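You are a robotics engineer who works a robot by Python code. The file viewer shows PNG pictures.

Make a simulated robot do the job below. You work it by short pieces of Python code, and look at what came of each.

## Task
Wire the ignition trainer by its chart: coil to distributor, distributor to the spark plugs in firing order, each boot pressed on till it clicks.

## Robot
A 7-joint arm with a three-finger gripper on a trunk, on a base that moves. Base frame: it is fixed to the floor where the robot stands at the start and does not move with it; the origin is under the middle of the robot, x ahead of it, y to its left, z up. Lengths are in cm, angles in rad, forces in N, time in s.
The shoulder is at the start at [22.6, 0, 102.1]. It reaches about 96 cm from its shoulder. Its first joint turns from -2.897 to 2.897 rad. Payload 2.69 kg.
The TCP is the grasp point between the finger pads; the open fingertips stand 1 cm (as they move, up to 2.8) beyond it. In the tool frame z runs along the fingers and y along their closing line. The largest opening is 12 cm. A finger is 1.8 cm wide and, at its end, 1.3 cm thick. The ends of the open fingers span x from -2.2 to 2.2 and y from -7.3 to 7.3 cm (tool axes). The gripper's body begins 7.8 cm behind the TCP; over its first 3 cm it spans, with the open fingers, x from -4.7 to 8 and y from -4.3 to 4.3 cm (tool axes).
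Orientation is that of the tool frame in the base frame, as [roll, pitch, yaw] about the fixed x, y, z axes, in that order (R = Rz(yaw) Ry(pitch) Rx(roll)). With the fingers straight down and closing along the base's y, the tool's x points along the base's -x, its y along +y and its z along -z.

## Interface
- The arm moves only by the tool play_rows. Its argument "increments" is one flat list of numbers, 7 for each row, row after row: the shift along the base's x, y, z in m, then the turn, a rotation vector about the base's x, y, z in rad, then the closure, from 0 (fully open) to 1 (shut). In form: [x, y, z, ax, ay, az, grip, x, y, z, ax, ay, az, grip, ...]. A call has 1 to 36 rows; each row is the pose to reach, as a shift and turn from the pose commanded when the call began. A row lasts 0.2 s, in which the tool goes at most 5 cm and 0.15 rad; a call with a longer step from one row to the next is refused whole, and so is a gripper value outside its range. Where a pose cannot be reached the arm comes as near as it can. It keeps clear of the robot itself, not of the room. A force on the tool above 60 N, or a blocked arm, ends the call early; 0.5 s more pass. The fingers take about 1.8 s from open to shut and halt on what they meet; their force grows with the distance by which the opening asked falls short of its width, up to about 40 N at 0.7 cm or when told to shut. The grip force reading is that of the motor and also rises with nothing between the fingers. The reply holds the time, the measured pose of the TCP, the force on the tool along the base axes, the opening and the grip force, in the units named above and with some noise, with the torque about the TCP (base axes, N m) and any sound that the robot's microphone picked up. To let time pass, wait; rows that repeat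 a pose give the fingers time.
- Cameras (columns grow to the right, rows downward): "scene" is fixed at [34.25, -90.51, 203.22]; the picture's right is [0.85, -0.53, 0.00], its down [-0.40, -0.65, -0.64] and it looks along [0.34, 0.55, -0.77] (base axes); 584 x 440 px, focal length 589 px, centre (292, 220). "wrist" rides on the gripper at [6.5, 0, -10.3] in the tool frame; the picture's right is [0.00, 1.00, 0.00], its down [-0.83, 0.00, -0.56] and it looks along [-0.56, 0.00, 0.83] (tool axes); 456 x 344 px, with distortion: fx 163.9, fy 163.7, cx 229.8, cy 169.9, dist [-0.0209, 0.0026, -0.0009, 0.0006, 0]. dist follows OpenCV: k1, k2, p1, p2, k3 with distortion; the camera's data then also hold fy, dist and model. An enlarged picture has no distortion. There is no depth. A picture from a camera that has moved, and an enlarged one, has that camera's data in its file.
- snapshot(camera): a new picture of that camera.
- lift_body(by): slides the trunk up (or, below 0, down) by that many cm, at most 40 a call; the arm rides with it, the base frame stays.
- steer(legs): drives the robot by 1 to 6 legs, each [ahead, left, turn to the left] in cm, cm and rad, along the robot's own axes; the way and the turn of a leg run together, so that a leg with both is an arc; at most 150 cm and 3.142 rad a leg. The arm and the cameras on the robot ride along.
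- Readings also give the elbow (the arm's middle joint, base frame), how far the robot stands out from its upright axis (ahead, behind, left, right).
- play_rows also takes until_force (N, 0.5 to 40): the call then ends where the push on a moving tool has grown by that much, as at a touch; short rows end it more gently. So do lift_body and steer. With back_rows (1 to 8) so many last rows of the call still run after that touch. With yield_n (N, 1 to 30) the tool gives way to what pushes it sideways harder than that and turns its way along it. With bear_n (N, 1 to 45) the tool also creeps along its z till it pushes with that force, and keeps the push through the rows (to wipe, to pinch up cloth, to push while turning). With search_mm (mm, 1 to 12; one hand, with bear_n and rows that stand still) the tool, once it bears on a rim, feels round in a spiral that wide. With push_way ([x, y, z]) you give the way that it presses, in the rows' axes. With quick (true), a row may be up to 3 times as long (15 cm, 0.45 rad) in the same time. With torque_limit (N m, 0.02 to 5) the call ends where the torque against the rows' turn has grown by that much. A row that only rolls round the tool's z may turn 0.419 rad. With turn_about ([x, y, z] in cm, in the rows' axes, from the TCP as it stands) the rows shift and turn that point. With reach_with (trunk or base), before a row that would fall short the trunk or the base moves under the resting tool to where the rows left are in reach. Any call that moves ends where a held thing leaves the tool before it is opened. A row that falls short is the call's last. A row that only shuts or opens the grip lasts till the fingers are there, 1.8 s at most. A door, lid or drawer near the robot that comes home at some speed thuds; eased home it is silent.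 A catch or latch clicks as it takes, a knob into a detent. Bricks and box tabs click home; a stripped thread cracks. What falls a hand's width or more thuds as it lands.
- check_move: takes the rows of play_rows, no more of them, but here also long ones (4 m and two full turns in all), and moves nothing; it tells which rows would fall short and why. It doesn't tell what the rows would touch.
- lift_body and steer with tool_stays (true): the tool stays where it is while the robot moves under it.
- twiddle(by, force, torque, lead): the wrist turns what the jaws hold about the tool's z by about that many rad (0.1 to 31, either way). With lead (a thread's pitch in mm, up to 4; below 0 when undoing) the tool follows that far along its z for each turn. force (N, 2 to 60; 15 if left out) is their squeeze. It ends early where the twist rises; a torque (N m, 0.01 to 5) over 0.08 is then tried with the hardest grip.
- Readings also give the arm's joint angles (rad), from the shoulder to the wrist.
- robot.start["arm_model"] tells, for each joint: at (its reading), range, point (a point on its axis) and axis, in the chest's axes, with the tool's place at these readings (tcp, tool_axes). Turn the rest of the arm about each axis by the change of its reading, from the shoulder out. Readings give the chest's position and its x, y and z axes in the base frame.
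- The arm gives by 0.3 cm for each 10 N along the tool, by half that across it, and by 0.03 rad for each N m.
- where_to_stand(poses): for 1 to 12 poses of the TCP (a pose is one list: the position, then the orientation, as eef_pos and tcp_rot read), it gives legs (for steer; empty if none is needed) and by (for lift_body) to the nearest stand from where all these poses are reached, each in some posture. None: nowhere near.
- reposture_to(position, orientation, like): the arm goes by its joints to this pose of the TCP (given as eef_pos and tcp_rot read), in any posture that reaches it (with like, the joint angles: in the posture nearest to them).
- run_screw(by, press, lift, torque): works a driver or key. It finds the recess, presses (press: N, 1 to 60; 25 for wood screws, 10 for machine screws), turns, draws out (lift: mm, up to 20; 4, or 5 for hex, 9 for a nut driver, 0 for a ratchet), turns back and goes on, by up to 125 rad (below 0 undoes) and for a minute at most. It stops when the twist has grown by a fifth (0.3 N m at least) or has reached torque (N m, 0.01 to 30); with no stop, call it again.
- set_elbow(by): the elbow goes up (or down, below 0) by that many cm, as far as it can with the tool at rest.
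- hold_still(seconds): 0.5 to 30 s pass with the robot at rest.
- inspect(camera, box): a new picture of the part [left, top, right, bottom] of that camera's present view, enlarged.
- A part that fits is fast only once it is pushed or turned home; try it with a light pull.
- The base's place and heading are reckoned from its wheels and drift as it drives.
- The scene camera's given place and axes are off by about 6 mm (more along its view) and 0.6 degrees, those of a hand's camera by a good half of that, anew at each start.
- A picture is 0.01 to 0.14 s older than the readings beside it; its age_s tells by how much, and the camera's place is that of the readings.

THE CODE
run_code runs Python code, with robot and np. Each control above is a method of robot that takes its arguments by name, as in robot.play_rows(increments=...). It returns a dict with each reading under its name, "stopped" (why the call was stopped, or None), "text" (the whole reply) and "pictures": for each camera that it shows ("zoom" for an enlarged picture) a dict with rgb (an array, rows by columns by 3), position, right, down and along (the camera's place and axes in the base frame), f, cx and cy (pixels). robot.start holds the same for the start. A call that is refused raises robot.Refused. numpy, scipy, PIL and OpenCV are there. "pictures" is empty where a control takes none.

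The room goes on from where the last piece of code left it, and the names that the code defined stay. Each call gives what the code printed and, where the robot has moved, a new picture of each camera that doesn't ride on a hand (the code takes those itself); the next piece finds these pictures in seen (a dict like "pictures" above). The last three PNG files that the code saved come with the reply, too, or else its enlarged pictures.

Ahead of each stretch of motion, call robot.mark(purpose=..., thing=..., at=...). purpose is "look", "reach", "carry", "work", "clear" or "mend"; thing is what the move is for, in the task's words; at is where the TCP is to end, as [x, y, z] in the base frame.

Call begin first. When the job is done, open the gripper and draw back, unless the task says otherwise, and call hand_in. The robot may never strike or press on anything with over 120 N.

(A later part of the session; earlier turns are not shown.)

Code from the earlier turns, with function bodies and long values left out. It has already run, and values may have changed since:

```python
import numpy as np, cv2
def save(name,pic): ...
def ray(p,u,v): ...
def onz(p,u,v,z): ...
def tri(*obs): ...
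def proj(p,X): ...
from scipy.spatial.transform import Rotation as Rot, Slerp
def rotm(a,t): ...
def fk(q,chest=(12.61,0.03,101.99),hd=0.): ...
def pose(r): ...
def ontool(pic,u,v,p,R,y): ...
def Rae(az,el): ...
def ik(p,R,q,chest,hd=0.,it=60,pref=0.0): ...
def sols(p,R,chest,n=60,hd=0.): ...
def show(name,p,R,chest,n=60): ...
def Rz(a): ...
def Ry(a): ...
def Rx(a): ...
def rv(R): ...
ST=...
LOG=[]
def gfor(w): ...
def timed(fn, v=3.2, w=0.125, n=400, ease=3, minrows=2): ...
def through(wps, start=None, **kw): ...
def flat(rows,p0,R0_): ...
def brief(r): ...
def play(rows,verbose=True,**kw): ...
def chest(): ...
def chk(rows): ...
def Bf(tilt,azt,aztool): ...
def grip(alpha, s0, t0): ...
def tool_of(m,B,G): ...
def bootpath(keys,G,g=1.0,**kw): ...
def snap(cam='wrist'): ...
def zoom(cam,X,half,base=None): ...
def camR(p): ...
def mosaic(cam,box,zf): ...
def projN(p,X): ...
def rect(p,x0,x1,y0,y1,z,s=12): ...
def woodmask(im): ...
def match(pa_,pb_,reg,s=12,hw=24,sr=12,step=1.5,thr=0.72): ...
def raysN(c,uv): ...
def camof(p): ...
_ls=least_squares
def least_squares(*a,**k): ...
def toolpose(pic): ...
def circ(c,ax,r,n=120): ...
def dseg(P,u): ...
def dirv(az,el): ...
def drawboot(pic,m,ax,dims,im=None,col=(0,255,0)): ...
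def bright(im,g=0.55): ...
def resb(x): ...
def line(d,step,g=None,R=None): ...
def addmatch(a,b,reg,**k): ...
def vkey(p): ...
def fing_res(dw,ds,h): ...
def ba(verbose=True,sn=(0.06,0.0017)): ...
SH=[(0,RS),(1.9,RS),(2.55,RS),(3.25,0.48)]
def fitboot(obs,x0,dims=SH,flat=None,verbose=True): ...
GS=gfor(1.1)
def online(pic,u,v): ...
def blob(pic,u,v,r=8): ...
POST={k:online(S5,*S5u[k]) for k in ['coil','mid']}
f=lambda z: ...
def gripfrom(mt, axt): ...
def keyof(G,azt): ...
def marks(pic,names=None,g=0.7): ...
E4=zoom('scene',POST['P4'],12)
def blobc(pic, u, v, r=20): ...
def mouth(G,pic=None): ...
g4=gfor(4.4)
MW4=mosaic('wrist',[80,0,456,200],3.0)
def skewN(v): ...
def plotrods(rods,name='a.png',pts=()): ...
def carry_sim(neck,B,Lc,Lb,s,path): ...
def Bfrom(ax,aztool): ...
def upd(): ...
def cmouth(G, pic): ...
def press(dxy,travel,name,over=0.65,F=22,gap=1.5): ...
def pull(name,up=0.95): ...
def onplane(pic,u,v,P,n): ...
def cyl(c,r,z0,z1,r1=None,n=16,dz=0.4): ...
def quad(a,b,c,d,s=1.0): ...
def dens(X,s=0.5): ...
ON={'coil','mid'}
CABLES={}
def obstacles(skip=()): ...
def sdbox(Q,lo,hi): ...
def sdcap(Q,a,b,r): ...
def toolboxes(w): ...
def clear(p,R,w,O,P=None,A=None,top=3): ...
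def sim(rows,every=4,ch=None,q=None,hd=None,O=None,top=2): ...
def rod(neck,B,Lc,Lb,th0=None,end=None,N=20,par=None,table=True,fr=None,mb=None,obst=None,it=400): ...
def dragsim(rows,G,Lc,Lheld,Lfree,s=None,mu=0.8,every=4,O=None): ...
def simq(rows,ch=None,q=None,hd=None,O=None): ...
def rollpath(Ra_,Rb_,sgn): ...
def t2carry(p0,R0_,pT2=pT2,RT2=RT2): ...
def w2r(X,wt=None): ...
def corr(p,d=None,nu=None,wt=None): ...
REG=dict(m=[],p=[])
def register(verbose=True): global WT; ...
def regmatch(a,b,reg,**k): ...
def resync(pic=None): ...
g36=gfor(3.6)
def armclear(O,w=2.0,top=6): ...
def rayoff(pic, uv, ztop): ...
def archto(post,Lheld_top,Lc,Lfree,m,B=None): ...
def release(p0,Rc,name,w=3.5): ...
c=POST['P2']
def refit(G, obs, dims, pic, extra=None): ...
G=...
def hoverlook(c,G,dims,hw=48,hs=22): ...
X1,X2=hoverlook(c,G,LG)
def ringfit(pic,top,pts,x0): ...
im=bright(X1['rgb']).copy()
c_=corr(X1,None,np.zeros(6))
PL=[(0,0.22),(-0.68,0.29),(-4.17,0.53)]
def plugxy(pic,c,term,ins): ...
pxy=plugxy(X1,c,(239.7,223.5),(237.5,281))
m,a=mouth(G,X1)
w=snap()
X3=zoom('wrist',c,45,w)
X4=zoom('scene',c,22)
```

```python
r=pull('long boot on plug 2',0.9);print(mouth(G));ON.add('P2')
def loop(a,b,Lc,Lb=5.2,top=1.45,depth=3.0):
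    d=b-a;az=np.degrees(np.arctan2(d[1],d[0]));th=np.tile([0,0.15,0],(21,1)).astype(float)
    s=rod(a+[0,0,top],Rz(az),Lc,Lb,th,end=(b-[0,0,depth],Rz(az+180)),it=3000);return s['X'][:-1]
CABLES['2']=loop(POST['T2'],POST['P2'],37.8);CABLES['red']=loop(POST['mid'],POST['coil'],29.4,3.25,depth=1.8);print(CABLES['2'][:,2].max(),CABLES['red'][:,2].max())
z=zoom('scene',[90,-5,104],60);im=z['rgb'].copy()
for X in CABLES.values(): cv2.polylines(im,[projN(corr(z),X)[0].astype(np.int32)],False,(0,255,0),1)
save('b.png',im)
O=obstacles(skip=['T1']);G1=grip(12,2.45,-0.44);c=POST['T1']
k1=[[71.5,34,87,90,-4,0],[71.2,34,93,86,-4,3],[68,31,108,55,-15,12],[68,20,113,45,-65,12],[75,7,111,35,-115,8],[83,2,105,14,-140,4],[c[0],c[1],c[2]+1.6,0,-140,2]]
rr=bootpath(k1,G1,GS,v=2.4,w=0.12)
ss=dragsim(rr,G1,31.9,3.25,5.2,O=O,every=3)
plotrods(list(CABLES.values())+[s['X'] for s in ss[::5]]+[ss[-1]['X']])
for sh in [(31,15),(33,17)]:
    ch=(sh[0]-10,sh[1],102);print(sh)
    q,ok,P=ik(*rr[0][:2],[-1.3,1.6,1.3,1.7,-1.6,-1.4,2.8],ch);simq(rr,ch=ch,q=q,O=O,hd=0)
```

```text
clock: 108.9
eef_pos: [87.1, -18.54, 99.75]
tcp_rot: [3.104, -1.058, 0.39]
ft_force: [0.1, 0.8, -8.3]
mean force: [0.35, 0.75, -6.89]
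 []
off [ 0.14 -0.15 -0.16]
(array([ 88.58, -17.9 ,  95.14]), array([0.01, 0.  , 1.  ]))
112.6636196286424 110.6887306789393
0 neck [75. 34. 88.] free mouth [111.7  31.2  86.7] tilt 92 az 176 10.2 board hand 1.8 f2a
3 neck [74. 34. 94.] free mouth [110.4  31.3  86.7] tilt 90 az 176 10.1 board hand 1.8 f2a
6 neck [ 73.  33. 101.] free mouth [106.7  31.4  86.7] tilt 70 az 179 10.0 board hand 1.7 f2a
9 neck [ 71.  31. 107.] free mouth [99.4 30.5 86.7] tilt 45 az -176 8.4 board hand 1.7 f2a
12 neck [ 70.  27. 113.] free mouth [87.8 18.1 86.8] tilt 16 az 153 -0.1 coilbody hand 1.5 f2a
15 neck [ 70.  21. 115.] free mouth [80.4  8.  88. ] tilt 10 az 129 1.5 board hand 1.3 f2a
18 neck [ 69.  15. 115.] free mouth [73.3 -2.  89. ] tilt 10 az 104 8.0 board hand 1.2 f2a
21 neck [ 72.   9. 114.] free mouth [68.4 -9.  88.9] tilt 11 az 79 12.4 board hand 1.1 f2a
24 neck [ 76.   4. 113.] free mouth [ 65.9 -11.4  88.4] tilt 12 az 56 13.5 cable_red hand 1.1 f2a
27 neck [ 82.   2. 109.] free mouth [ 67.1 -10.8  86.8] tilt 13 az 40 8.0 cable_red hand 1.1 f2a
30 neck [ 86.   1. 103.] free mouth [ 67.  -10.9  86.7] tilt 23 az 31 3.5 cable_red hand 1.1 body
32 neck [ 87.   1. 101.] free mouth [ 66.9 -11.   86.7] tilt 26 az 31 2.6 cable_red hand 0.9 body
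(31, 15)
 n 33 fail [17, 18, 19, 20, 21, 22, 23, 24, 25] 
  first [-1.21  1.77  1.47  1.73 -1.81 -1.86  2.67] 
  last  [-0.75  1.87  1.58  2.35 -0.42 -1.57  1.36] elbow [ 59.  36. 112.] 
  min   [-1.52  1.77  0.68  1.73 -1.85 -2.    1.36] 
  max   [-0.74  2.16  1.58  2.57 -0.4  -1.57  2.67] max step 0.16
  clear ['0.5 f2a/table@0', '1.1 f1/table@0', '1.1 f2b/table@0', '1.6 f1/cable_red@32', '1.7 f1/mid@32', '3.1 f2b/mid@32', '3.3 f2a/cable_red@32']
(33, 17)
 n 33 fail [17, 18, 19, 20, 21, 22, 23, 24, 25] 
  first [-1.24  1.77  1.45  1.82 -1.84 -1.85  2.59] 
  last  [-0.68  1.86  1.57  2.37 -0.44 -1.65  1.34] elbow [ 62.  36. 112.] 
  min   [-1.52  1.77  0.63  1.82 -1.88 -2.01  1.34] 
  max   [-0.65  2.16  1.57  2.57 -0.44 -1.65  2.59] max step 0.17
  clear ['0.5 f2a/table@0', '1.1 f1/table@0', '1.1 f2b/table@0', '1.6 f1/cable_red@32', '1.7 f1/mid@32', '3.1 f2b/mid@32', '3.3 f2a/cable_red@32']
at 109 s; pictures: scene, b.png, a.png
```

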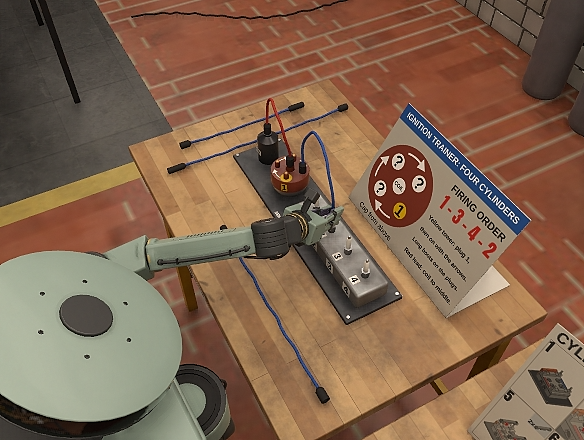

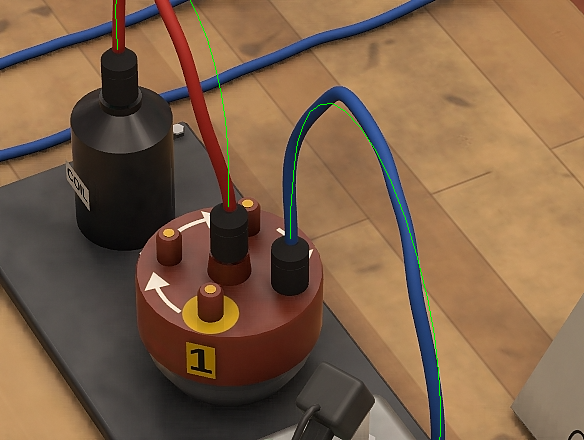

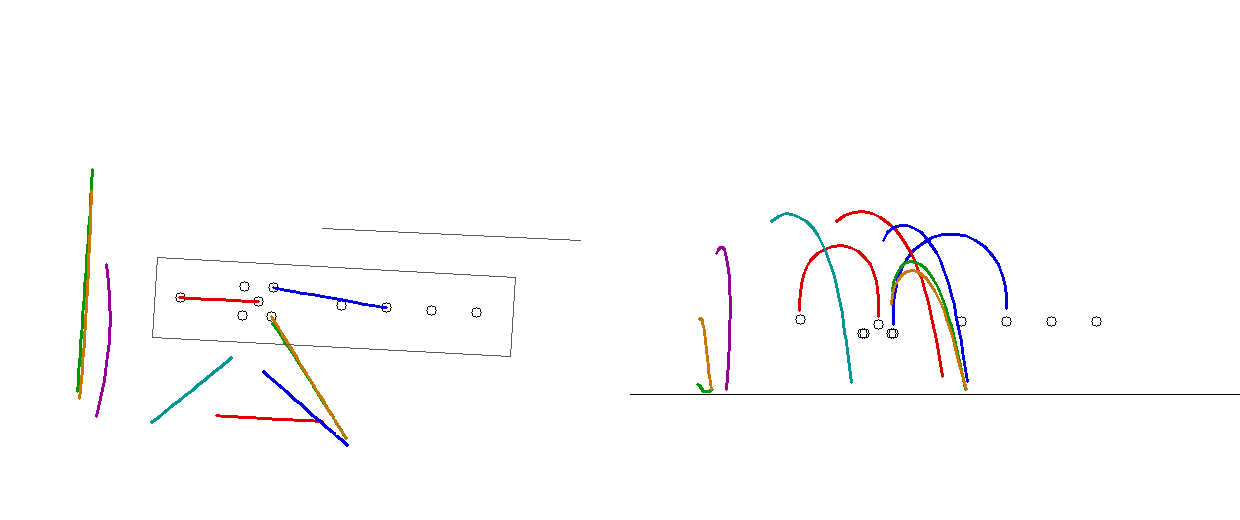

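```python
CABLES['red']=CABLES['red']+np.outer(np.clip((CABLES['red'][:,2]-99)/11,0,1),[-3,0,0]);O=obstacles(skip=['T1'])
kNW=[[71.5,34,87,90,-4,0],[71.2,34,93,86,-2,2],[71,34,110,58,15,8],[73,29,119,45,70,10],[80,13,117,32,120,6],[85.5,3.5,107,13,138,5],[c[0],c[1],c[2]+1.6,0,138,5]]
kSW=[[71.5,34,87,90,-4,0],[71.2,34.5,93,86,-4,0],[70,37,112,60,-10,-5],[71,34,122,50,-65,-15],[76,14,121,36,-110,-8],[84,3,108,15,-135,0],[c[0],c[1],c[2]+1.6,0,-135,2]]
for kk in (kNW,kSW):
    rr=bootpath(kk,G1,GS,v=2.4,w=0.12)
    ss=dragsim(rr,G1,31.9,3.25,5.2,O=O,every=4)
    for sh in [(28,13)]:
        ch=(sh[0]-10,sh[1],102)
        q,ok,P=ik(*rr[0][:2],[-1.3,1.6,1.3,1.7,-1.6,-1.4,2.8],ch);q=simq(rr,ch=ch,q=q,O=O,hd=0)
        sf=ss[-1];Gx=grip(30,3.2,-0.8);az=np.degrees(np.arctan2(sf['B'][1,2],sf['B'][0,2]))
        pg,Rg=tool_of(sf['mouth'],Bfrom(sf['B'][:,2],-10),Gx);p5,R5=tool_of(POST['P1']+[0,0,1.5],Rz(-5),Gx)
        r2=through([(rr[-1][0]-rr[-1][1][:,2]*4,rr[-1][1],g4),(pg-Rg[:,2]*5,Rg,g4),(pg,Rg,g4)],start=rr[-1]);q=simq(r2,ch=ch,q=q,hd=0)
        r3=through([((pg+p5)/2+[-2,-2,6],R5,GS),(p5,R5,GS)],start=r2[-1]);q=simq(r3,ch=ch,q=q,hd=0)
```

```text
0 neck [75. 34. 88.] free mouth [111.7  31.2  86.7] tilt 92 az 176 10.2 board hand 1.8 f2a
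4 neck [74. 34. 96.] free mouth [109.8  31.4  86.7] tilt 84 az 174 10.6 board hand 1.8 f2a
8 neck [ 74.  34. 105.] free mouth [104.5  32.4  86.7] tilt 55 az 171 11.8 board hand 1.7 f2a
12 neck [ 74.  35. 115.] free mouth [88.8 41.4 86.9] tilt 9 az -156 18.8 board hand 1.9 f2a
16 neck [ 74.  33. 120.] free mouth [83.7 46.8 93.3] tilt 10 az -126 24.7 board hand 2.2 f2a
20 neck [ 75.  27. 121.] free mouth [75.8 45.  95.3] tilt 11 az -94 21.3 cable_red hand 2.3 f2a
24 neck [ 77.  19. 120.] free mouth [71.2 35.8 95.3] tilt 11 az -70 14.7 cable_red hand 2.3 f2a
28 neck [ 81.  11. 118.] free mouth [69.6 25.5 94.3] tilt 12 az -53 8.8 cable_red hand 2.2 f2a
32 neck [ 84.   5. 112.] free mouth [70.2 17.8 89.8] tilt 13 az -43 3.2 cable_red hand 2.1 f2a
36 neck [ 87.   2. 103.] free mouth [71.1 16.2 86.7] tilt 17 az -43 1.8 cable_red hand 2.0 f2a
38 neck [ 87.   1. 101.] free mouth [70.9 16.3 86.7] tilt 19 az -43 1.8 cable_red hand 2.0 f2a
 n 39 fail [] 
  first [-1.16  1.77  1.49  1.59 -1.78 -1.86  2.76] 
  last  [-0.75  1.99  1.66  2.27 -0.47 -1.47  1.25] elbow [ 55.  33. 116.] 
  min   [-1.69  1.73  0.74  1.59 -1.94 -1.89  1.07] 
  max   [-0.75  2.05  1.66  2.48 -0.42 -1.03  2.76] max step 0.18
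  clear ['0.5 f2a/table@0', '0.8 f1/cable_red@34', '1.0 f1/table@0', '1.1 f2b/table@0', '1.8 f1/mid@38', '2.6 f2a/cable_red@34', '2.6 f2b/cable_red@34']
 n 13 fail [5, 6, 7, 8, 9, 10, 11, 12] 
  first [-0.75  1.99  1.65  2.28 -0.48 -1.49  1.25] 
  last  [-1.44  1.86  1.4   2.57 -1.11 -1.14  2.06] elbow [ 36.  47. 113.] 
  min   [-1.63  1.86  1.21  2.28 -1.4  -1.58  1.24] 
  max   [-0.75  2.16  1.65  2.57 -0.48 -0.89  2.09] max step 0.17
 n 14 fail [0, 1, 2] 
  first [-1.43  1.82  1.38  2.57 -1.11 -1.17  2.06] 
  last  [-0.53  1.94  1.45  1.93 -0.92 -1.36  1.67] elbow [ 59.  27. 115.] 
  min   [-1.43  1.81  1.21  1.93 -1.11 -1.4   1.6 ] 
  max   [-0.53  1.96  1.45  2.57 -0.92 -1.17  2.06] max step 0.10
0 neck [75. 34. 88.] free mouth [111.7  31.2  86.7] tilt 92 az 176 10.2 board hand 1.8 f2a
4 neck [74. 35. 96.] free mouth [109.6  31.4  86.7] tilt 84 az 174 10.6 board hand 1.8 f2a
8 neck [ 73.  36. 106.] free mouth [103.8  32.1  86.7] tilt 55 az 173 11.2 board hand 1.8 f2a
12 neck [ 73.  36. 115.] free mouth [88.6 32.9 86.9] tilt 9 az 168 10.3 board hand 1.7 f2a
16 neck [ 72.  34. 122.] free mouth [84.7 22.6 94.5] tilt 9 az 137 5.3 coilbody hand 1.5 f2a
20 neck [ 72.  30. 124.] free mouth [76.8 13.2 97.3] tilt 10 az 106 10.5 cable_red hand 1.3 f2a
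24 neck [ 73.  20. 124.] free mouth [72.   2.6 98. ] tilt 10 az 85 12.9 cap hand 1.2 f2a
28 neck [ 76.  11. 123.] free mouth [68.9 -5.5 98.5] tilt 11 az 68 16.3 cable_red hand 1.1 f2a
32 neck [ 80.   5. 118.] free mouth [68.2 -9.3 94.5] tilt 12 az 52 10.0 cable_red hand 1.1 f2a
36 neck [ 84.   2. 110.] free mouth [ 70.3 -11.5  88.5] tilt 14 az 45 4.2 cable_red hand 1.1 f2a
40 neck [ 87.   1. 102.] free mouth [ 70.5 -12.6  86.7] tilt 17 az 40 2.2 cable_red hand 1.3 f2a
41 neck [ 87.   1. 101.] free mouth [ 70.4 -12.7  86.7] tilt 18 az 40 2.2 cable_red hand 1.3 f2a
 n 42 fail [14, 15] 
  first [-1.16  1.77  1.49  1.59 -1.78 -1.86  2.76] 
  last  [-0.8   1.73  1.53  2.28  2.79  1.5  -1.63] elbow [ 55.  36. 108.] 
  min   [-1.78  1.73  0.65  1.57 -1.88 -2.01 -1.63] 
  max   [-0.8   2.16  1.53  2.48  2.79  1.53  3.  ] max step 3.52
  clear ['0.6 f2a/table@0', '1.0 f1/cable_red@40', '1.1 f1/table@0', '1.1 f2b/table@0', '1.7 f1/mid@41', '3.0 f2a/cable_red@41', '3.1 f2b/mid@41']
 n 12 fail [] 
  first [-0.8   1.74  1.52  2.3   2.78  1.52 -1.64] 
  last  [-0.59  1.56  1.41  2.44  2.32  1.59 -1.75] elbow [ 60.  30. 102.] 
  min   [-0.81  1.56  1.26  2.3   2.19  1.52 -1.79] 
  max   [-0.58  1.75  1.52  2.54  2.78  1.71 -1.64] max step 0.11
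 n 11 fail [] 
  first [-0.57  1.58  1.4   2.43  2.31  1.61 -1.75] 
  last  [-0.5   1.78  1.35  1.93  2.32  1.48 -1.37] elbow [ 60.  27. 110.] 
  min   [-0.57  1.58  1.3   1.93  2.25  1.48 -1.75] 
  max   [-0.44  1.83  1.4   2.43  2.32  1.74 -1.37] max step 0.07
at 109 s; pictures: none, as the robot has not moved
```

```python
p0=ST['p']+[0,0,-0.3];Rc=ST['R'];O=obstacles()
rr=through([(p0-Rc[:,2]*4+[0,0,0.3],Rc,g4),([76,-23,102],Rae(15,55),g4)],start=(p0,Rc,gfor(3.5)),v=2.6);simq(rr,O=O)
r=release(p0,Rc,'long boot on plug 2');r=play(rr,verbose=False);print(brief(r))
robot.mark(purpose='reach',thing='lead for plug 1, short boot',at=[75,33.5,89.3])
r=robot.steer(legs=[[-10.6,61.9,0]]);print(r['text']);ST['last']=r
w=snap();resync(w);save('a.png',w)
```

```text
n 9 fail [] 
  first [-1.8   1.64  1.31  2.25 -0.96 -1.02  2.12] 
  last  [-1.93  1.83  1.08  2.23 -1.7  -1.29  2.45] elbow [ 30. -15. 112.] 
  min   [-1.95  1.64  1.08  2.23 -1.7  -1.29  2.12] 
  max   [-1.8   1.83  1.31  2.35 -0.96 -1.02  2.45] max step 0.18
  clear ['0.9 f2a/P2@0', '0.9 f2b/P2@0', '1.0 f1/P2@0', '1.4 f2a/cable_2@0', '5.7 f2a/P3@4', '5.8 f2b/P3@4', '9.1 f2b/block@6']
{'stopped': None, 'clock': 111.9, 'eef_pos': [76.15, -23.05, 102.03], 'tcp_rot': [-3.139, -0.612, 0.263], 'ft_force': [0.2, 0.6, 0.0], 'moment': [0.02, -0.01, 0.01], 'width': 4.37, 'finger_force': 0.0, 'joint angles': [-1.927, 1.822, 1.089, 2.239, -1.686, -1.295, 2.44], 'elbow': [29.62, -15.01, 112.49]}
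clock: 117.2
eef_pos: [65.0, 37.96, 101.91]
tcp_rot: [-3.14, -0.612, 0.265]
ft_force: [0.5, -1.2, -0.9]
moment: [0.0, 0.01, -0.03]
width: 4.37
finger_force: 0.1
joint angles: [-1.927, 1.82, 1.089, 2.241, -1.684, -1.293, 2.438]
elbow: [18.71, 46.21, 112.25]
trunk travel left (down, up): [-59.7, 1.6]
robot x, y, heading: [5.6, 12.84, 0.004]
stands out: [63.9, 30.6, 40.9, 30.6]
chest position: [18.15, 12.57, 102.03]
chest axes: [[1.0, 0.0056, -0.0002], [-0.0056, 1.0, 0.0002], [0.0002, -0.0002, 1.0]]
at 117 s; pictures: scene, a.png
```

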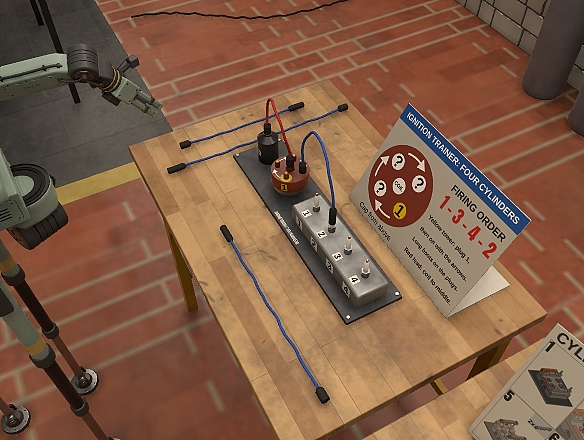

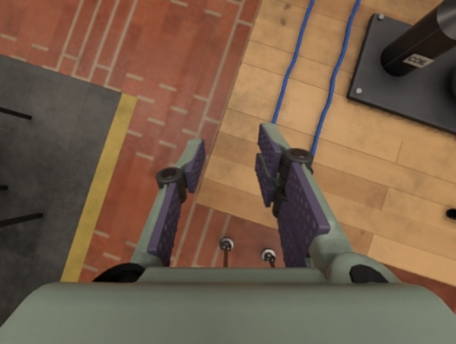

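```python
MS2=mosaic('scene',[125,80,550,440],4)
MW7=mosaic('wrist',[200,0,456,268],3.0)
REG['m'].clear();REG['p'].clear();WT=np.zeros(4)
regmatch(MW7,MS2,(58,110,-5,42),hw=24,step=1.2,sr=24,thr=0.78);register()
REG['m'].clear();regmatch(MW7,MS2,(58,110,-5,42),hw=18,step=1.0,sr=8);regmatch(MW7,MW4,(58,110,-5,42),hw=18,step=1.0,sr=8);register()
Y1=zoom('scene',w2r([73,33.4,87]),14);save('b.png',bright(Y1['rgb']));save('a.png',MS2)
```

```text
177 [0.62 0.03 0.  ] [0.09 0.11 0.  ]
WT [-0.48  0.13  0.02] deg 0.49 sd [0.1  0.08 0.05] 0.12 rms 0.33
342 [-0.    0.02  0.  ] [0.02 0.05 0.  ]
189 [0.01 0.01 0.  ] [0.02 0.06 0.  ]
WT [-0.48  0.14  0.02] deg 0.46 sd [0.09 0.08 0.05] 0.10 rms 0.21
at 117 s; pictures: b.png, a.png
```

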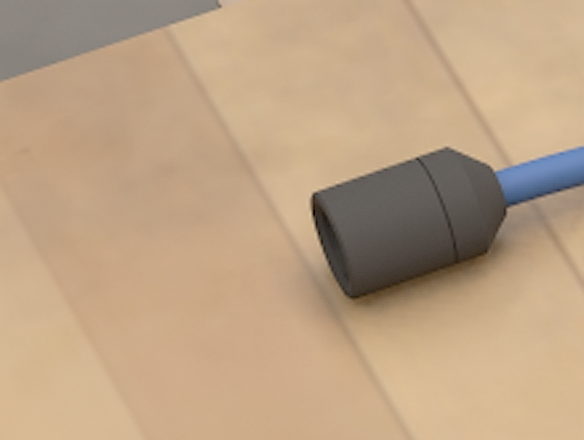

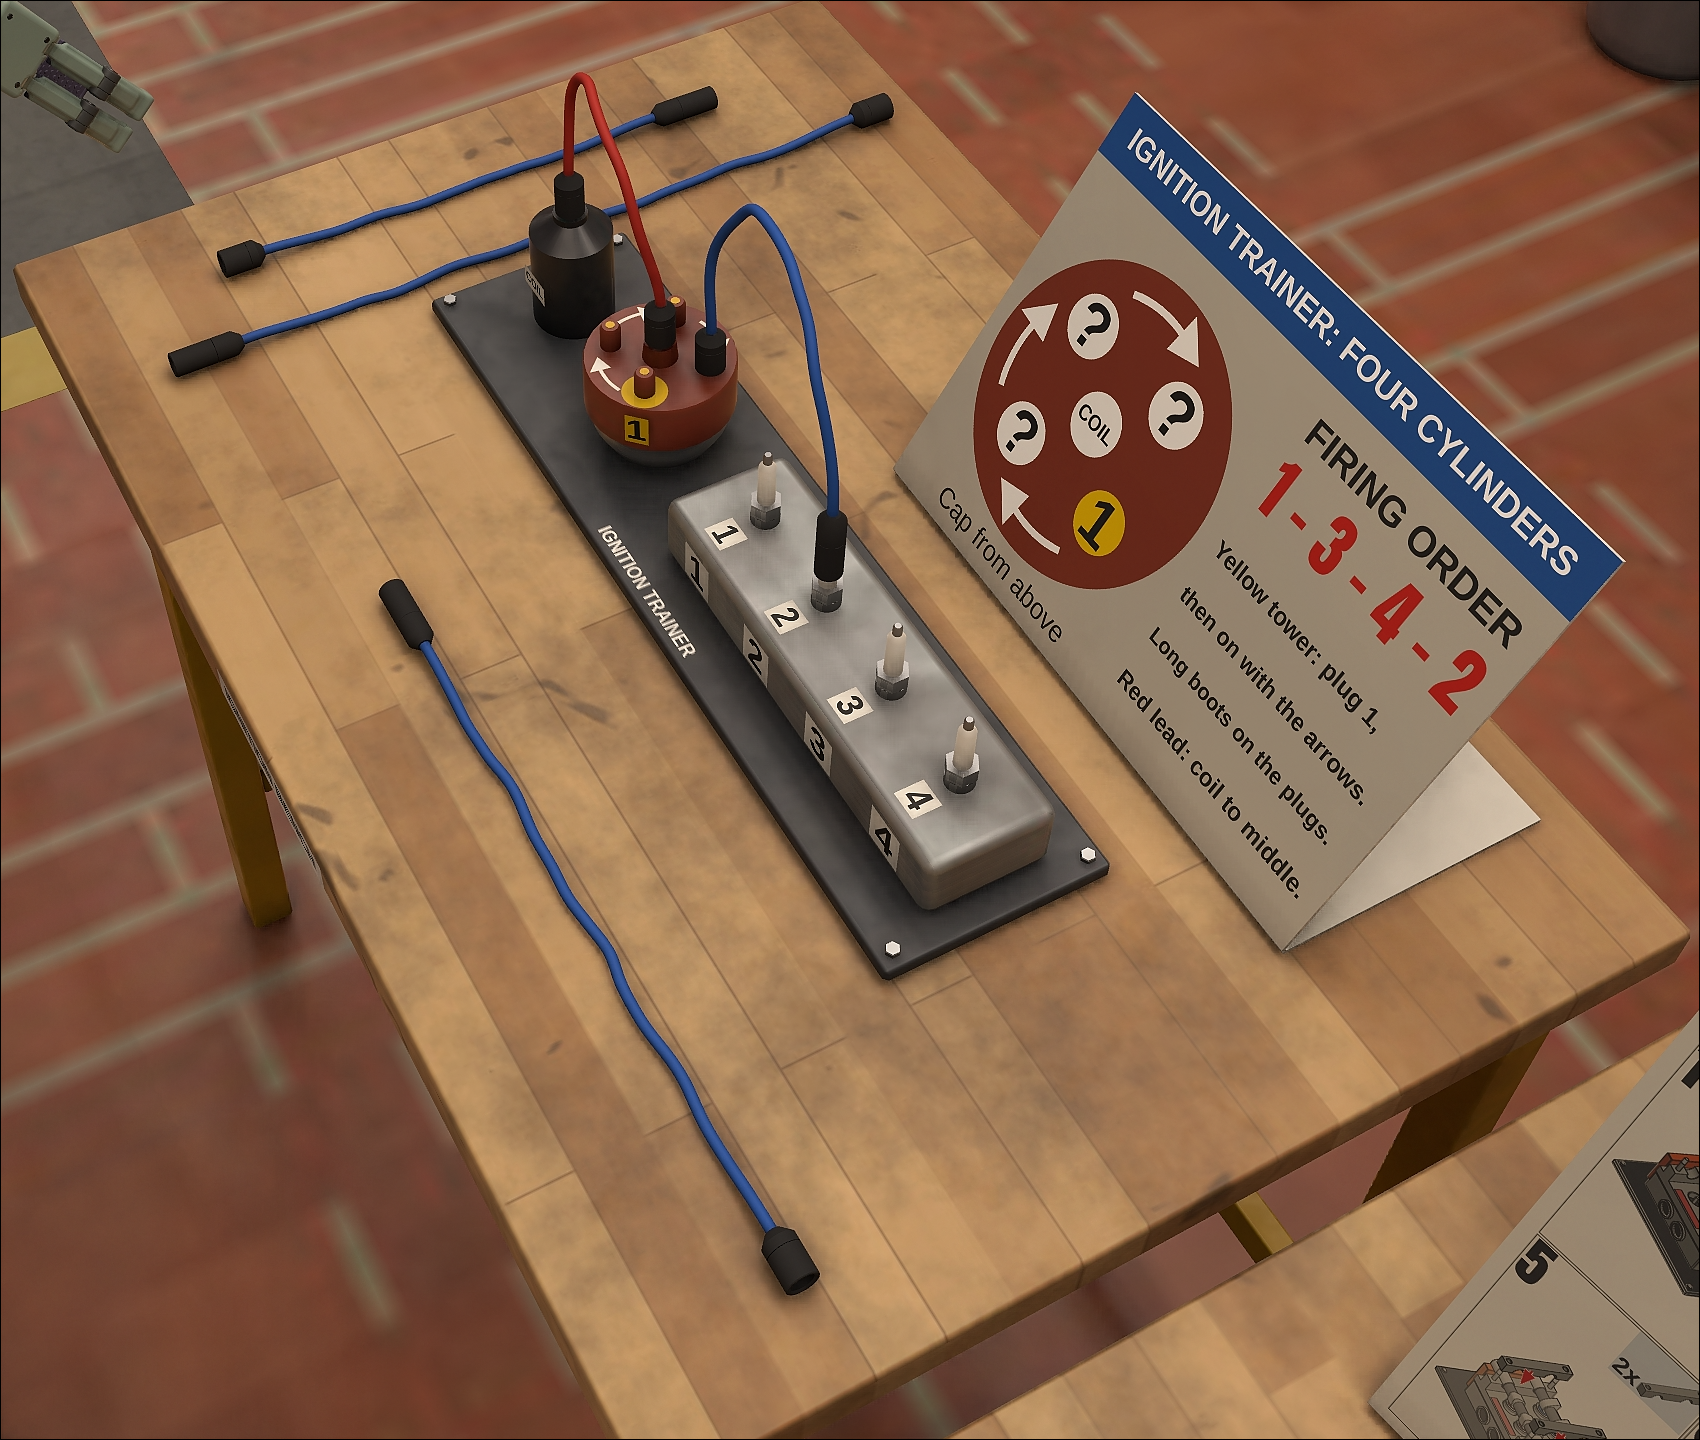

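```python
xb=fitboot([(Y1,'m',[(315,193),(353,297),(313,225),(330,272),(337,232)]),(Y1,'seam',[(418,158),(445,210),(455,262)]),(Y1,'sh',[(447,147),(486,251)])],[*w2r([71.7,33.5,87]),-4,0],flat=87.04)
G=grip(12,2.4,-0.44);azp=xb[3]+2;pg,Rg=tool_of(np.r_[xb[:2],87.05],Bf(90,azp,azp),G);print(pg)
rr=through([(pg+[-2.5,1,7.5],Rae(4,90),g4),(pg+[0,0,3],Rg,g36)],v=2.4);simq(rr);chk(rr)
robot.mark(purpose='reach',thing='lead for plug 1, short boot',at=[round(float(v),1) for v in pg])
r=play(rr,verbose=False);print(brief(r))
w=snap();Y2=zoom('wrist',xb[:3]+[1.5,0,0],30,w);save('a.png',np.hstack([drawboot(Y2,xb[:3],dirv(*xb[3:5]),SH,bright(Y2['rgb'])),bright(Y2['rgb'])]))
```

```text
boot [70.82 33.46 87.04 -1.49 -0.4 ] max res 0.05
[73.79 33.49 89.3 ]
 n 11 fail [] 
  first [-1.91  1.83  1.1   2.22 -1.7  -1.31  2.45] 
  last  [-1.19  1.89  1.55  1.55 -1.96 -1.79  2.76] elbow [ 44.  43. 113.] 
  min   [-1.91  1.83  1.1   1.55 -1.97 -1.79  2.45] 
  max   [-1.19  1.94  1.55  2.22 -1.7  -1.31  2.76] max step 0.09
every row is in reach
{'stopped': None, 'clock': 119.9, 'eef_pos': [73.88, 33.49, 92.36], 'tcp_rot': [3.138, 0.21, 0.006], 'ft_force': [-0.7, 0.6, 0.1], 'moment': [0.01, 0.0, 0.01], 'width': 3.63, 'finger_force': 0.1, 'joint angles': [-1.189, 1.868, 1.524, 1.546, -1.95, -1.817, 2.758], 'elbow': [43.95, 43.63, 112.26]}
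at 120 s; pictures: scene, a.png
```

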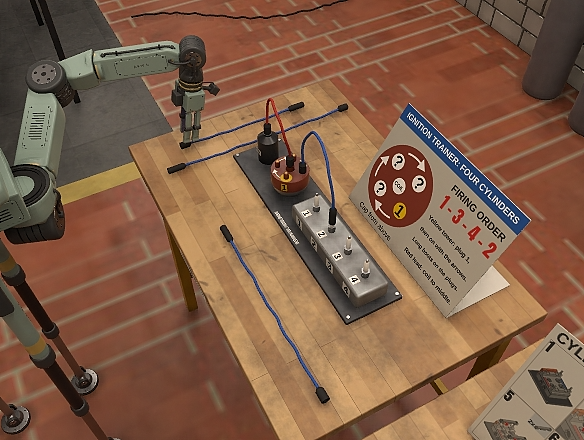

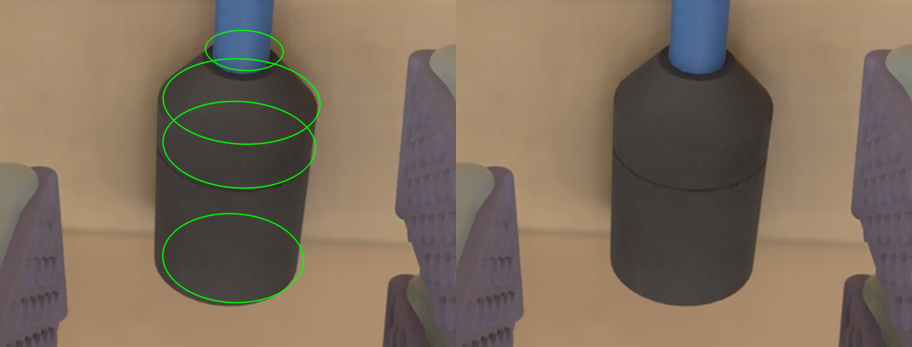

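```python
pg=pg+[0,0.05,0]
def tablegrip(pg,Rg):
    d=pg-ST['p'];rows=[(ST['p']+d*u,Rg,g36) for u in (0.15,0.4,0.62,0.78,0.88,0.95,1.0)]
    r=play(rows,verbose=False,until_force=3)
    if r['stopped']: print(r['text'])
    p1=ST['p']+[0,0,0.1 if r['stopped'] else 0.02]
    r=play([(p1,Rg,GS)]*2,verbose=False);print(brief(r));return r
r=tablegrip(pg,Rg)
w=snap();Y3=zoom('wrist',[230,160],36,w);m,a=mouth(G,w);save('a.png',np.hstack([drawboot(Y3,m,a,SH,bright(Y3['rgb'])),bright(Y3['rgb'])]))
def mkcables():
    CABLES['2']=loop(POST['T2'],POST['P2'],37.8);X=loop(POST['mid'],POST['coil'],29.4,3.25,depth=1.8);CABLES['red']=X+np.outer(np.clip((X[:,2]-99)/11,0,1)*np.linspace(1.2,0.5,len(X)),[-3,0,0])
mkcables();O=obstacles(skip=['T1']);c=POST['T1']
kk=[keyof(G,0),[70.6,33.6,93,86,1,3],[70.5,34,110,58,15,9],[72.5,29,119,45,70,11],[79,13,117,32,120,8],[84,3,106.5,13,138,8],[c[0],c[1],c[2]+1.6,0,138,8]]
rr=bootpath(kk,G,GS,v=2.4,w=0.115);simq(rr,O=O);chk(rr)
```

```text
{'stopped': None, 'clock': 123.1, 'eef_pos': [73.95, 33.63, 89.53], 'tcp_rot': [3.14, 0.208, 0.007], 'ft_force': [0.4, -0.8, 0.9], 'moment': [-0.01, -0.03, 0.02], 'width': 1.92, 'finger_force': 31.2, 'joint angles': [-1.194, 1.82, 1.546, 1.576, -1.902, -1.784, 2.744], 'elbow': [44.0, 43.89, 110.9]}
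 n 39 fail [] 
  first [-1.2   1.83  1.54  1.58 -1.91 -1.79  2.74] 
  last  [-0.69  2.07  1.7   2.25 -0.54 -1.51  1.17] elbow [ 55.  30. 119.] 
  min   [-1.79  1.81  0.76  1.58 -2.01 -1.82  0.93] 
  max   [-0.69  2.16  1.7   2.49 -0.51 -0.94  2.74] max step 0.19
  clear ['0.8 f2a/table@0', '1.1 f1/cable_red@38', '1.1 f1/table@0', '1.3 f2b/table@0', '1.8 f1/mid@38', '2.8 f2a/cable_red@36', '3.0 f2b/mid@38']
every row is in reach
at 123 s; pictures: scene, a.png
```

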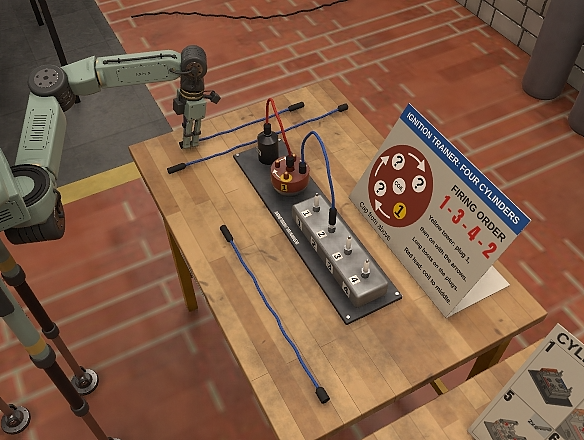

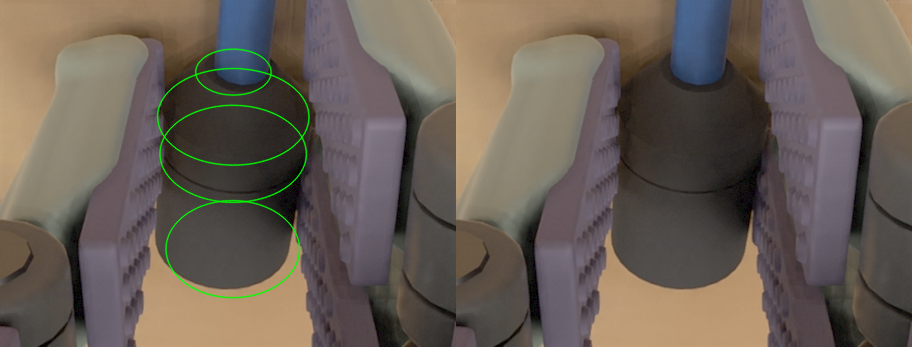

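```python
print(toolpose(Y3)[0],ST['p'],toolpose(Y2)[0],LOG[-2].split('\n')[1])
Gt=refit(G,[(Y3,'m',[(156,240),(291,243),(224,289),(180,276),(268,278)]),(Y3,'seam',[(164,160),(234,192),(195,186),(280,182)]),(Y3,'n',[(243,91),(208,70)])],SH,Y3)
Y4=zoom('scene',xb[:3]+[1.5,0,1],18);m,a=mouth(Gt,Y3);print(m,a);save('a.png',np.hstack([drawboot(Y4,m,a,SH,bright(Y4['rgb'])),bright(Y4['rgb'])]))
```

```text
[73.76 33.69 89.46] [73.79 33.54 89.32] [73.76 33.6  92.42] eef_pos: [73.95, 33.63, 89.53]
shift [ 0.09 -0.13  0.08] deg [0.37 3.8 ] max 1.8
[70.86 33.78 87.11] [ 1.   -0.05  0.01]
at 123 s; pictures: a.png
```

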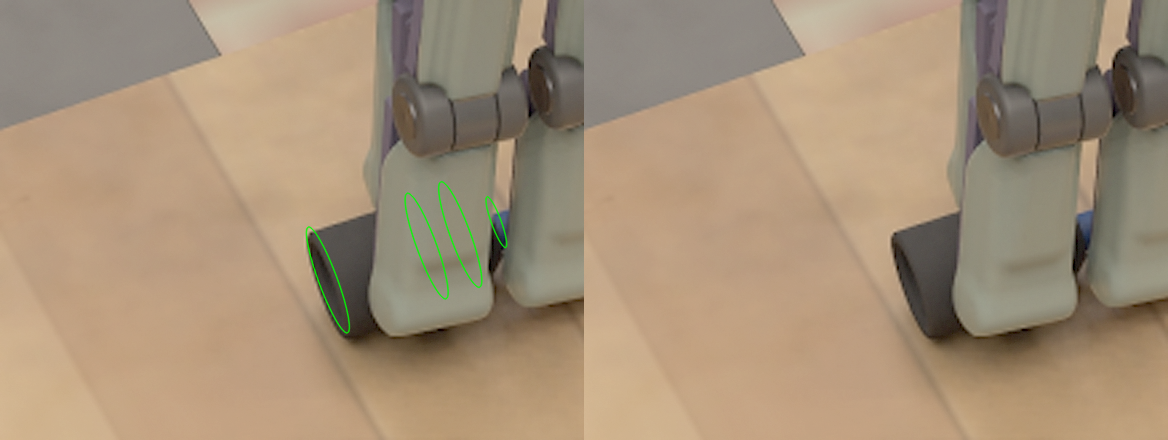

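```python
ST['p']=np.array([73.82,33.66,89.47])
G=grip(12,2.25,-0.48);pg2=np.array([73.65,33.62,89.24]);Rg2=Rz(-1.5)@ST['R']
robot.mark(purpose='mend',thing='lead for plug 1, deeper grip on the short boot',at=[round(float(v),1) for v in pg2])
g28=gfor(2.9);p0=ST['p'].copy()
r=play([(p0,ST['R'],g28)],verbose=False)
r=play([(p0+(pg2-p0)*u,Rg2,g28) for u in (0.5,1.0,1.0)],verbose=False,until_force=3);print(r['stopped'],r['eef_pos'],r['ft_force'])
r=play([(ST['p'],Rg2,GS)]*2,verbose=False);print(brief(r))
w=snap();print(toolpose(w)[0]);Y3=zoom('wrist',[230,160],36,w);m,a=mouth(G,w);save('a.png',np.hstack([drawboot(Y3,m,a,SH,bright(Y3['rgb'])),bright(Y3['rgb'])]))
```

```text
None [73.65, 33.56, 89.19] [-0.1, -0.8, 0.0]
{'stopped': None, 'clock': 126.1, 'eef_pos': [73.64, 33.57, 89.14], 'tcp_rot': [3.138, 0.205, -0.016], 'ft_force': [0.8, 0.2, -0.8], 'moment': [-0.02, 0.01, 0.01], 'width': 1.91, 'finger_force': 40.2, 'joint angles': [-1.201, 1.827, 1.557, 1.588, -1.906, -1.77, 2.765], 'elbow': [43.61, 43.91, 111.23]}
[73.68 33.68 89.16]
at 126 s; pictures: scene, a.png
```

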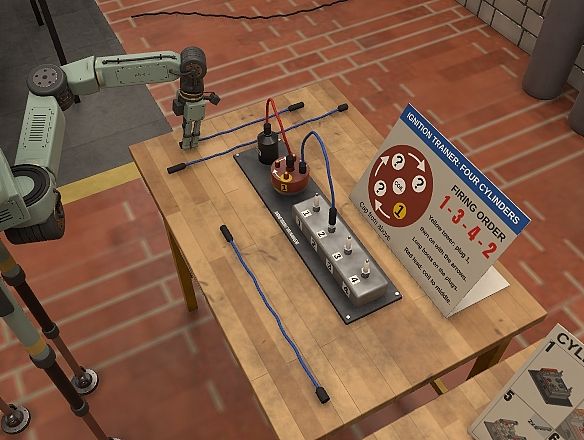

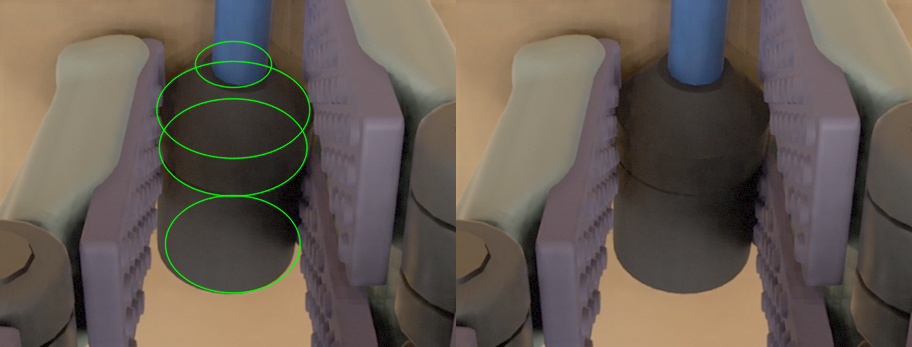

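```python
def refit(G,obs,dims,pic,sp=0.15,sa=0.04,sl=0.12):
    p,R=toolpose(pic);m0,a0=mouth(G,pic);C=dict(m=dims[0],seam=dims[1],sh=dims[2],n=dims[3],cab=(dims[3][0],0.355));mt0=R.T@(m0-p);at0=R.T@a0
    def unp(x):
        at=Rot.from_rotvec([0,x[3],0]).as_matrix()@at0+np.array([0,x[4],0]);return mt0+x[:3],at/np.linalg.norm(at)
    def f(x):
        mt,at=unp(x);m=p+R@mt;ax=R@at;out=[]
        for pc,k,pts in obs:
            c_=corr(pc,None,np.zeros(6)) if camof(pc)=='wrist' else corr(pc);uv,z=projN(c_,circ(m+C[k][0]*ax,ax,C[k][1]));out+=[dseg(uv,np.array(u))*z.mean()/c_['f']/0.03 for u in pts]
        return np.r_[out,x[:3]/sp,x[3]/sa,x[4]/sl]
    s=_ls(f,np.zeros(5)+1e-3);print('shift',s.x[:3],'deg',np.degrees(s.x[3:]),'max',np.abs(s.fun).max().round(1));return gripfrom(*unp(s.x))
G=refit(G,[(Y3,'m',[(158,244),(294,246),(226,294),(182,281),(270,283)]),(Y3,'seam',[(165,163),(234,195),(195,188)]),(Y3,'cab',[(213,62),(269,62),(241,85)])],SH,Y3)
m,a=mouth(G,Y3);save('c.png',drawboot(Y3,m,a,SH,bright(Y3['rgb'])))
kk=[keyof(G,0),[70.6,33.6,93,86,0,2],[70.5,34,110,58,15,9],[72.5,29,119,45,70,11],[79,13,117,32,120,8],[84,3,106.5,13,138,8],[c[0],c[1],c[2]+1.6,0,138,8]]
rr=bootpath(kk,G,GS,v=2.4,w=0.115);simq(rr,O=O)
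robot.mark(purpose='carry',thing='lead for plug 1, short boot to the yellow tower',at=[round(float(v),1) for v in rr[-1][0]])
r=play(rr,verbose=False);print(brief(r))
X1,X2=hoverlook(c,G,SH)
```

```text
shift [-0.01 -0.09 -0.02] deg [0.08 3.47] max 1.1
 n 39 fail [] 
  first [-1.2   1.84  1.55  1.59 -1.91 -1.78  2.75] 
  last  [-0.69  2.07  1.71  2.25 -0.53 -1.51  1.11] elbow [ 55.  30. 119.] 
  min   [-1.81  1.83  0.78  1.59 -2.02 -1.8   0.85] 
  max   [-0.69  2.16  1.71  2.49 -0.51 -0.91  2.75] max step 0.20
  clear ['0.7 f2a/table@0', '1.0 f1/table@0', '1.2 f1/cable_red@38', '1.2 f2b/table@0', '1.7 f1/mid@38', '2.6 f2a/cable_red@36', '3.0 f2b/mid@38']
{'stopped': None, 'clock': 135.0, 'eef_pos': [84.96, 0.59, 100.54], 'tcp_rot': [2.868, -1.356, 0.419], 'ft_force': [0.1, -0.6, -0.9], 'moment': [-0.02, 0.01, 0.0], 'width': 1.91, 'finger_force': 40.0, 'joint angles': [-0.7, 1.848, 1.609, 2.248, -0.417, -1.611, 1.297], 'elbow': [56.74, 32.55, 111.9]}
mouth [87.11  0.8  97.52] [0. 0. 1.] post [87.12  0.92 96.1 ]
mid [151.77  57.31]
T1 [231.7  198.83]
T2 [270.17  58.  ]
T3 [ 15.91 156.5 ]
T4 [89.32 25.95]
mid [422.78 157.59]
T1 [371.38 329.2 ]
T3 [257.77 174.47]
T4 [474.31  93.01]
at 135 s; pictures: scene, c.png, a.png, b.png
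```

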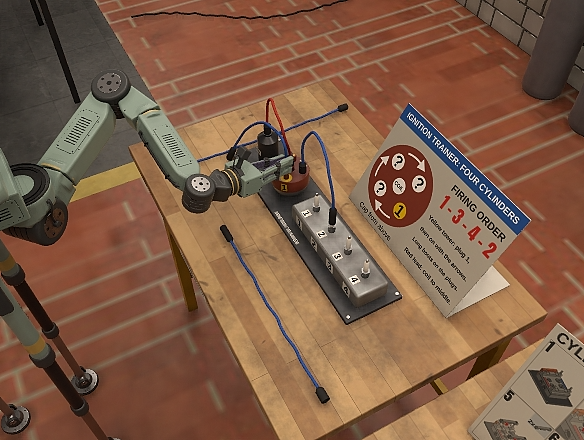

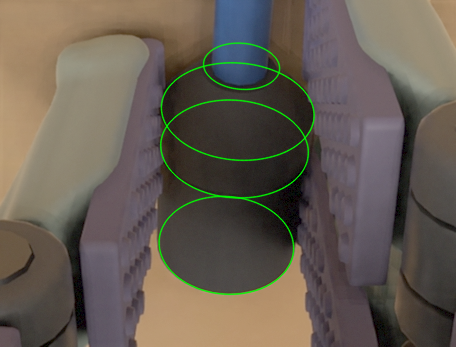

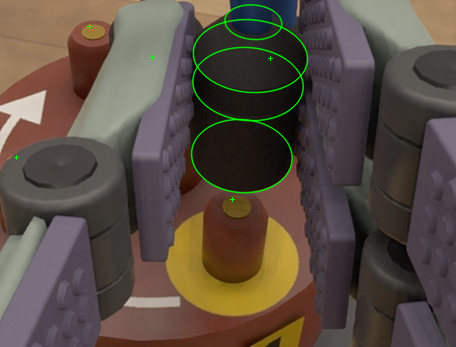

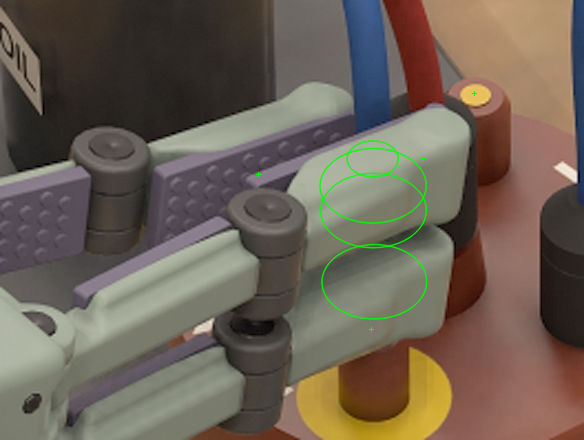

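```python
uv=blobc(X1,236,206);m,a=mouth(G,X1);d=rayoff(X1,uv,c[2]-0.06)-m;print(uv,d, rayoff(X1,blobc(X1,93,32),c[2]-0.06)-POST['T4'],rayoff(X1,uv,c[2]-0.06)-c)
r=press(d[:2],m[2]-94.25,'short boot onto the yellow tower',over=0.65,gap=1.45)
w=snap();print(mouth(G,w))
X3=zoom('wrist',c,45,w);save('a.png',bright(X3['rgb'],0.6));X4=zoom('scene',c,22);save('b.png',bright(X4['rgb'],0.7))
```

```text
(np.float64(236.3875968992248), np.float64(205.95348837209303)) [-0.11 -0.01 -1.48] [-0.13 -0.13 -0.05] [-0.12 -0.12 -0.06]
clock: 139.3
eef_pos: [84.91, 0.53, 97.03]
tcp_rot: [2.827, -1.365, 0.457]
ft_force: [1.1, -1.6, 11.1]
moment: [-0.03, -0.27, 0.0]
width: 1.91
finger_force: 40.2
joint angles: [-0.682, 1.801, 1.698, 2.257, -0.318, -1.627, 1.248]
elbow: [57.49, 32.4, 109.94]
joints allow a turn about the tool's z of: [2.094, -5.76]
trunk travel left (down, up): [-59.7, 1.6]
robot x, y, heading: [5.6, 12.86, 0.004]
stands out: [82.7, 30.6, 30.6, 30.6]
chest position: [18.06, 12.66, 102.1]
chest axes: [[1.0, 0.0056, 0.001], [-0.0056, 1.0, 0.0], [-0.001, 0.0, 1.0]]
heard: snap
off [ 0.07 -0.13  0.42] ang 0.015
(array([86.98,  0.86, 94.18]), array([-0.02,  0.  ,  1.  ]))
at 139 s; pictures: scene, a.png, b.png
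```

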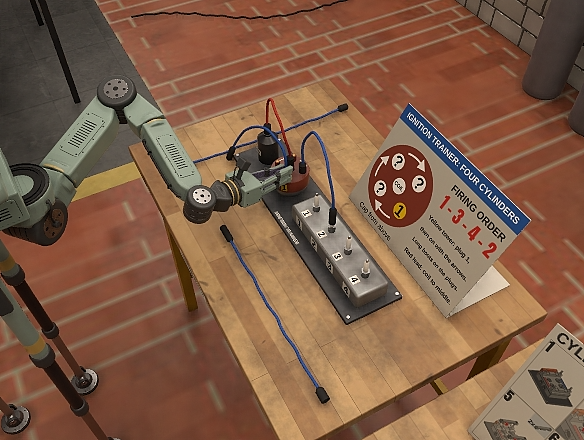

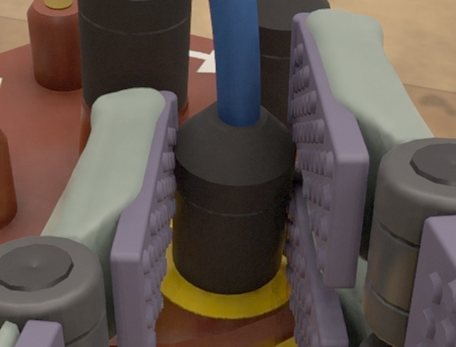

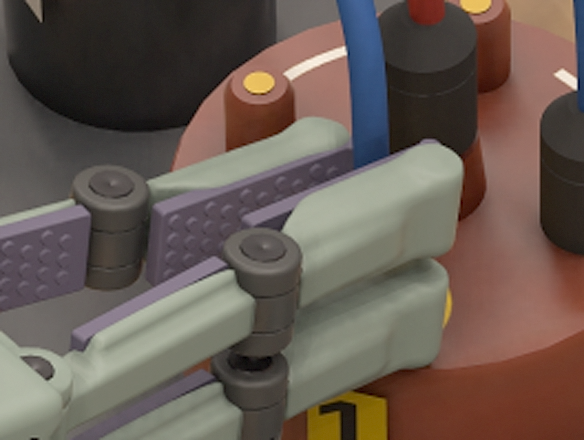

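```python
r=pull('short boot on the yellow tower',0.8);print(mouth(G));ON.add('T1')
z=zoom('scene',[76,12,93],45);save('a.png',z);w=snap();save('b.png',w);Z5=z
```

```text
clock: 140.3
eef_pos: [84.96, 0.52, 97.07]
tcp_rot: [2.876, -1.352, 0.41]
ft_force: [-0.4, -0.7, -4.1]
mean force: [0.2, -0.77, -4.21]
 []
off [ 0.12 -0.14 -0.34]
(array([86.88,  0.92, 94.2 ]), array([0., 0., 1.]))
at 140 s; pictures: scene, a.png, b.png
```

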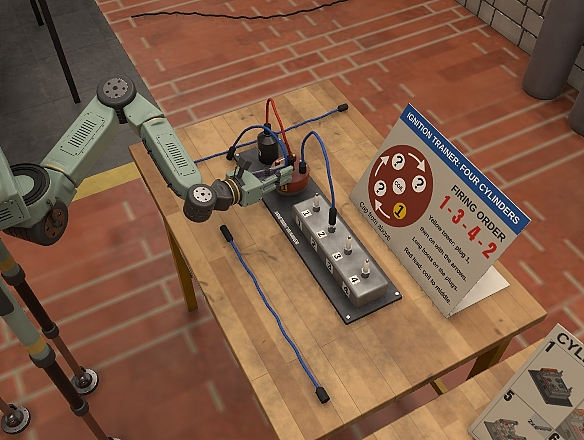

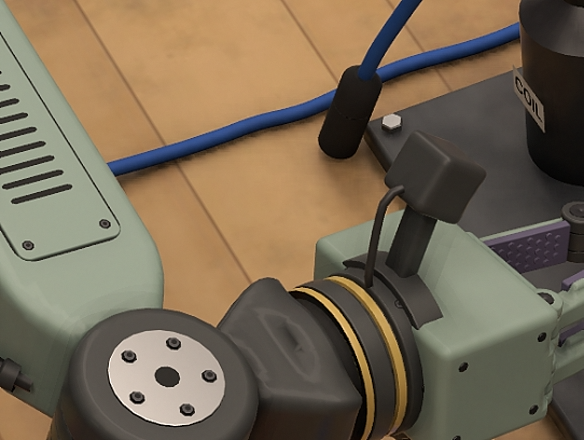

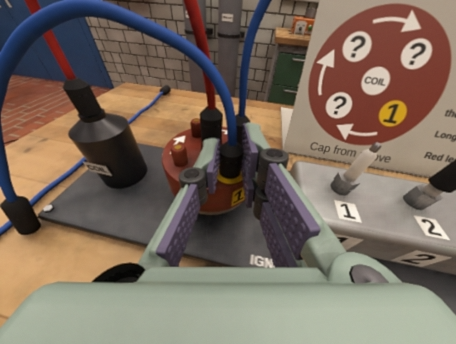

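```python
Z6=zoom('wrist',[24,213],30,w);m0=onz(corr(Z5),338,148,86.3);print(m0);Z7=zoom('scene',m0+[0,0,2.5],14)
save('a.png',bright(Z6['rgb']));save('b.png',bright(Z7['rgb']))
```

```text
[80.79 22.3  86.3 ]
at 140 s; pictures: a.png, b.png
```

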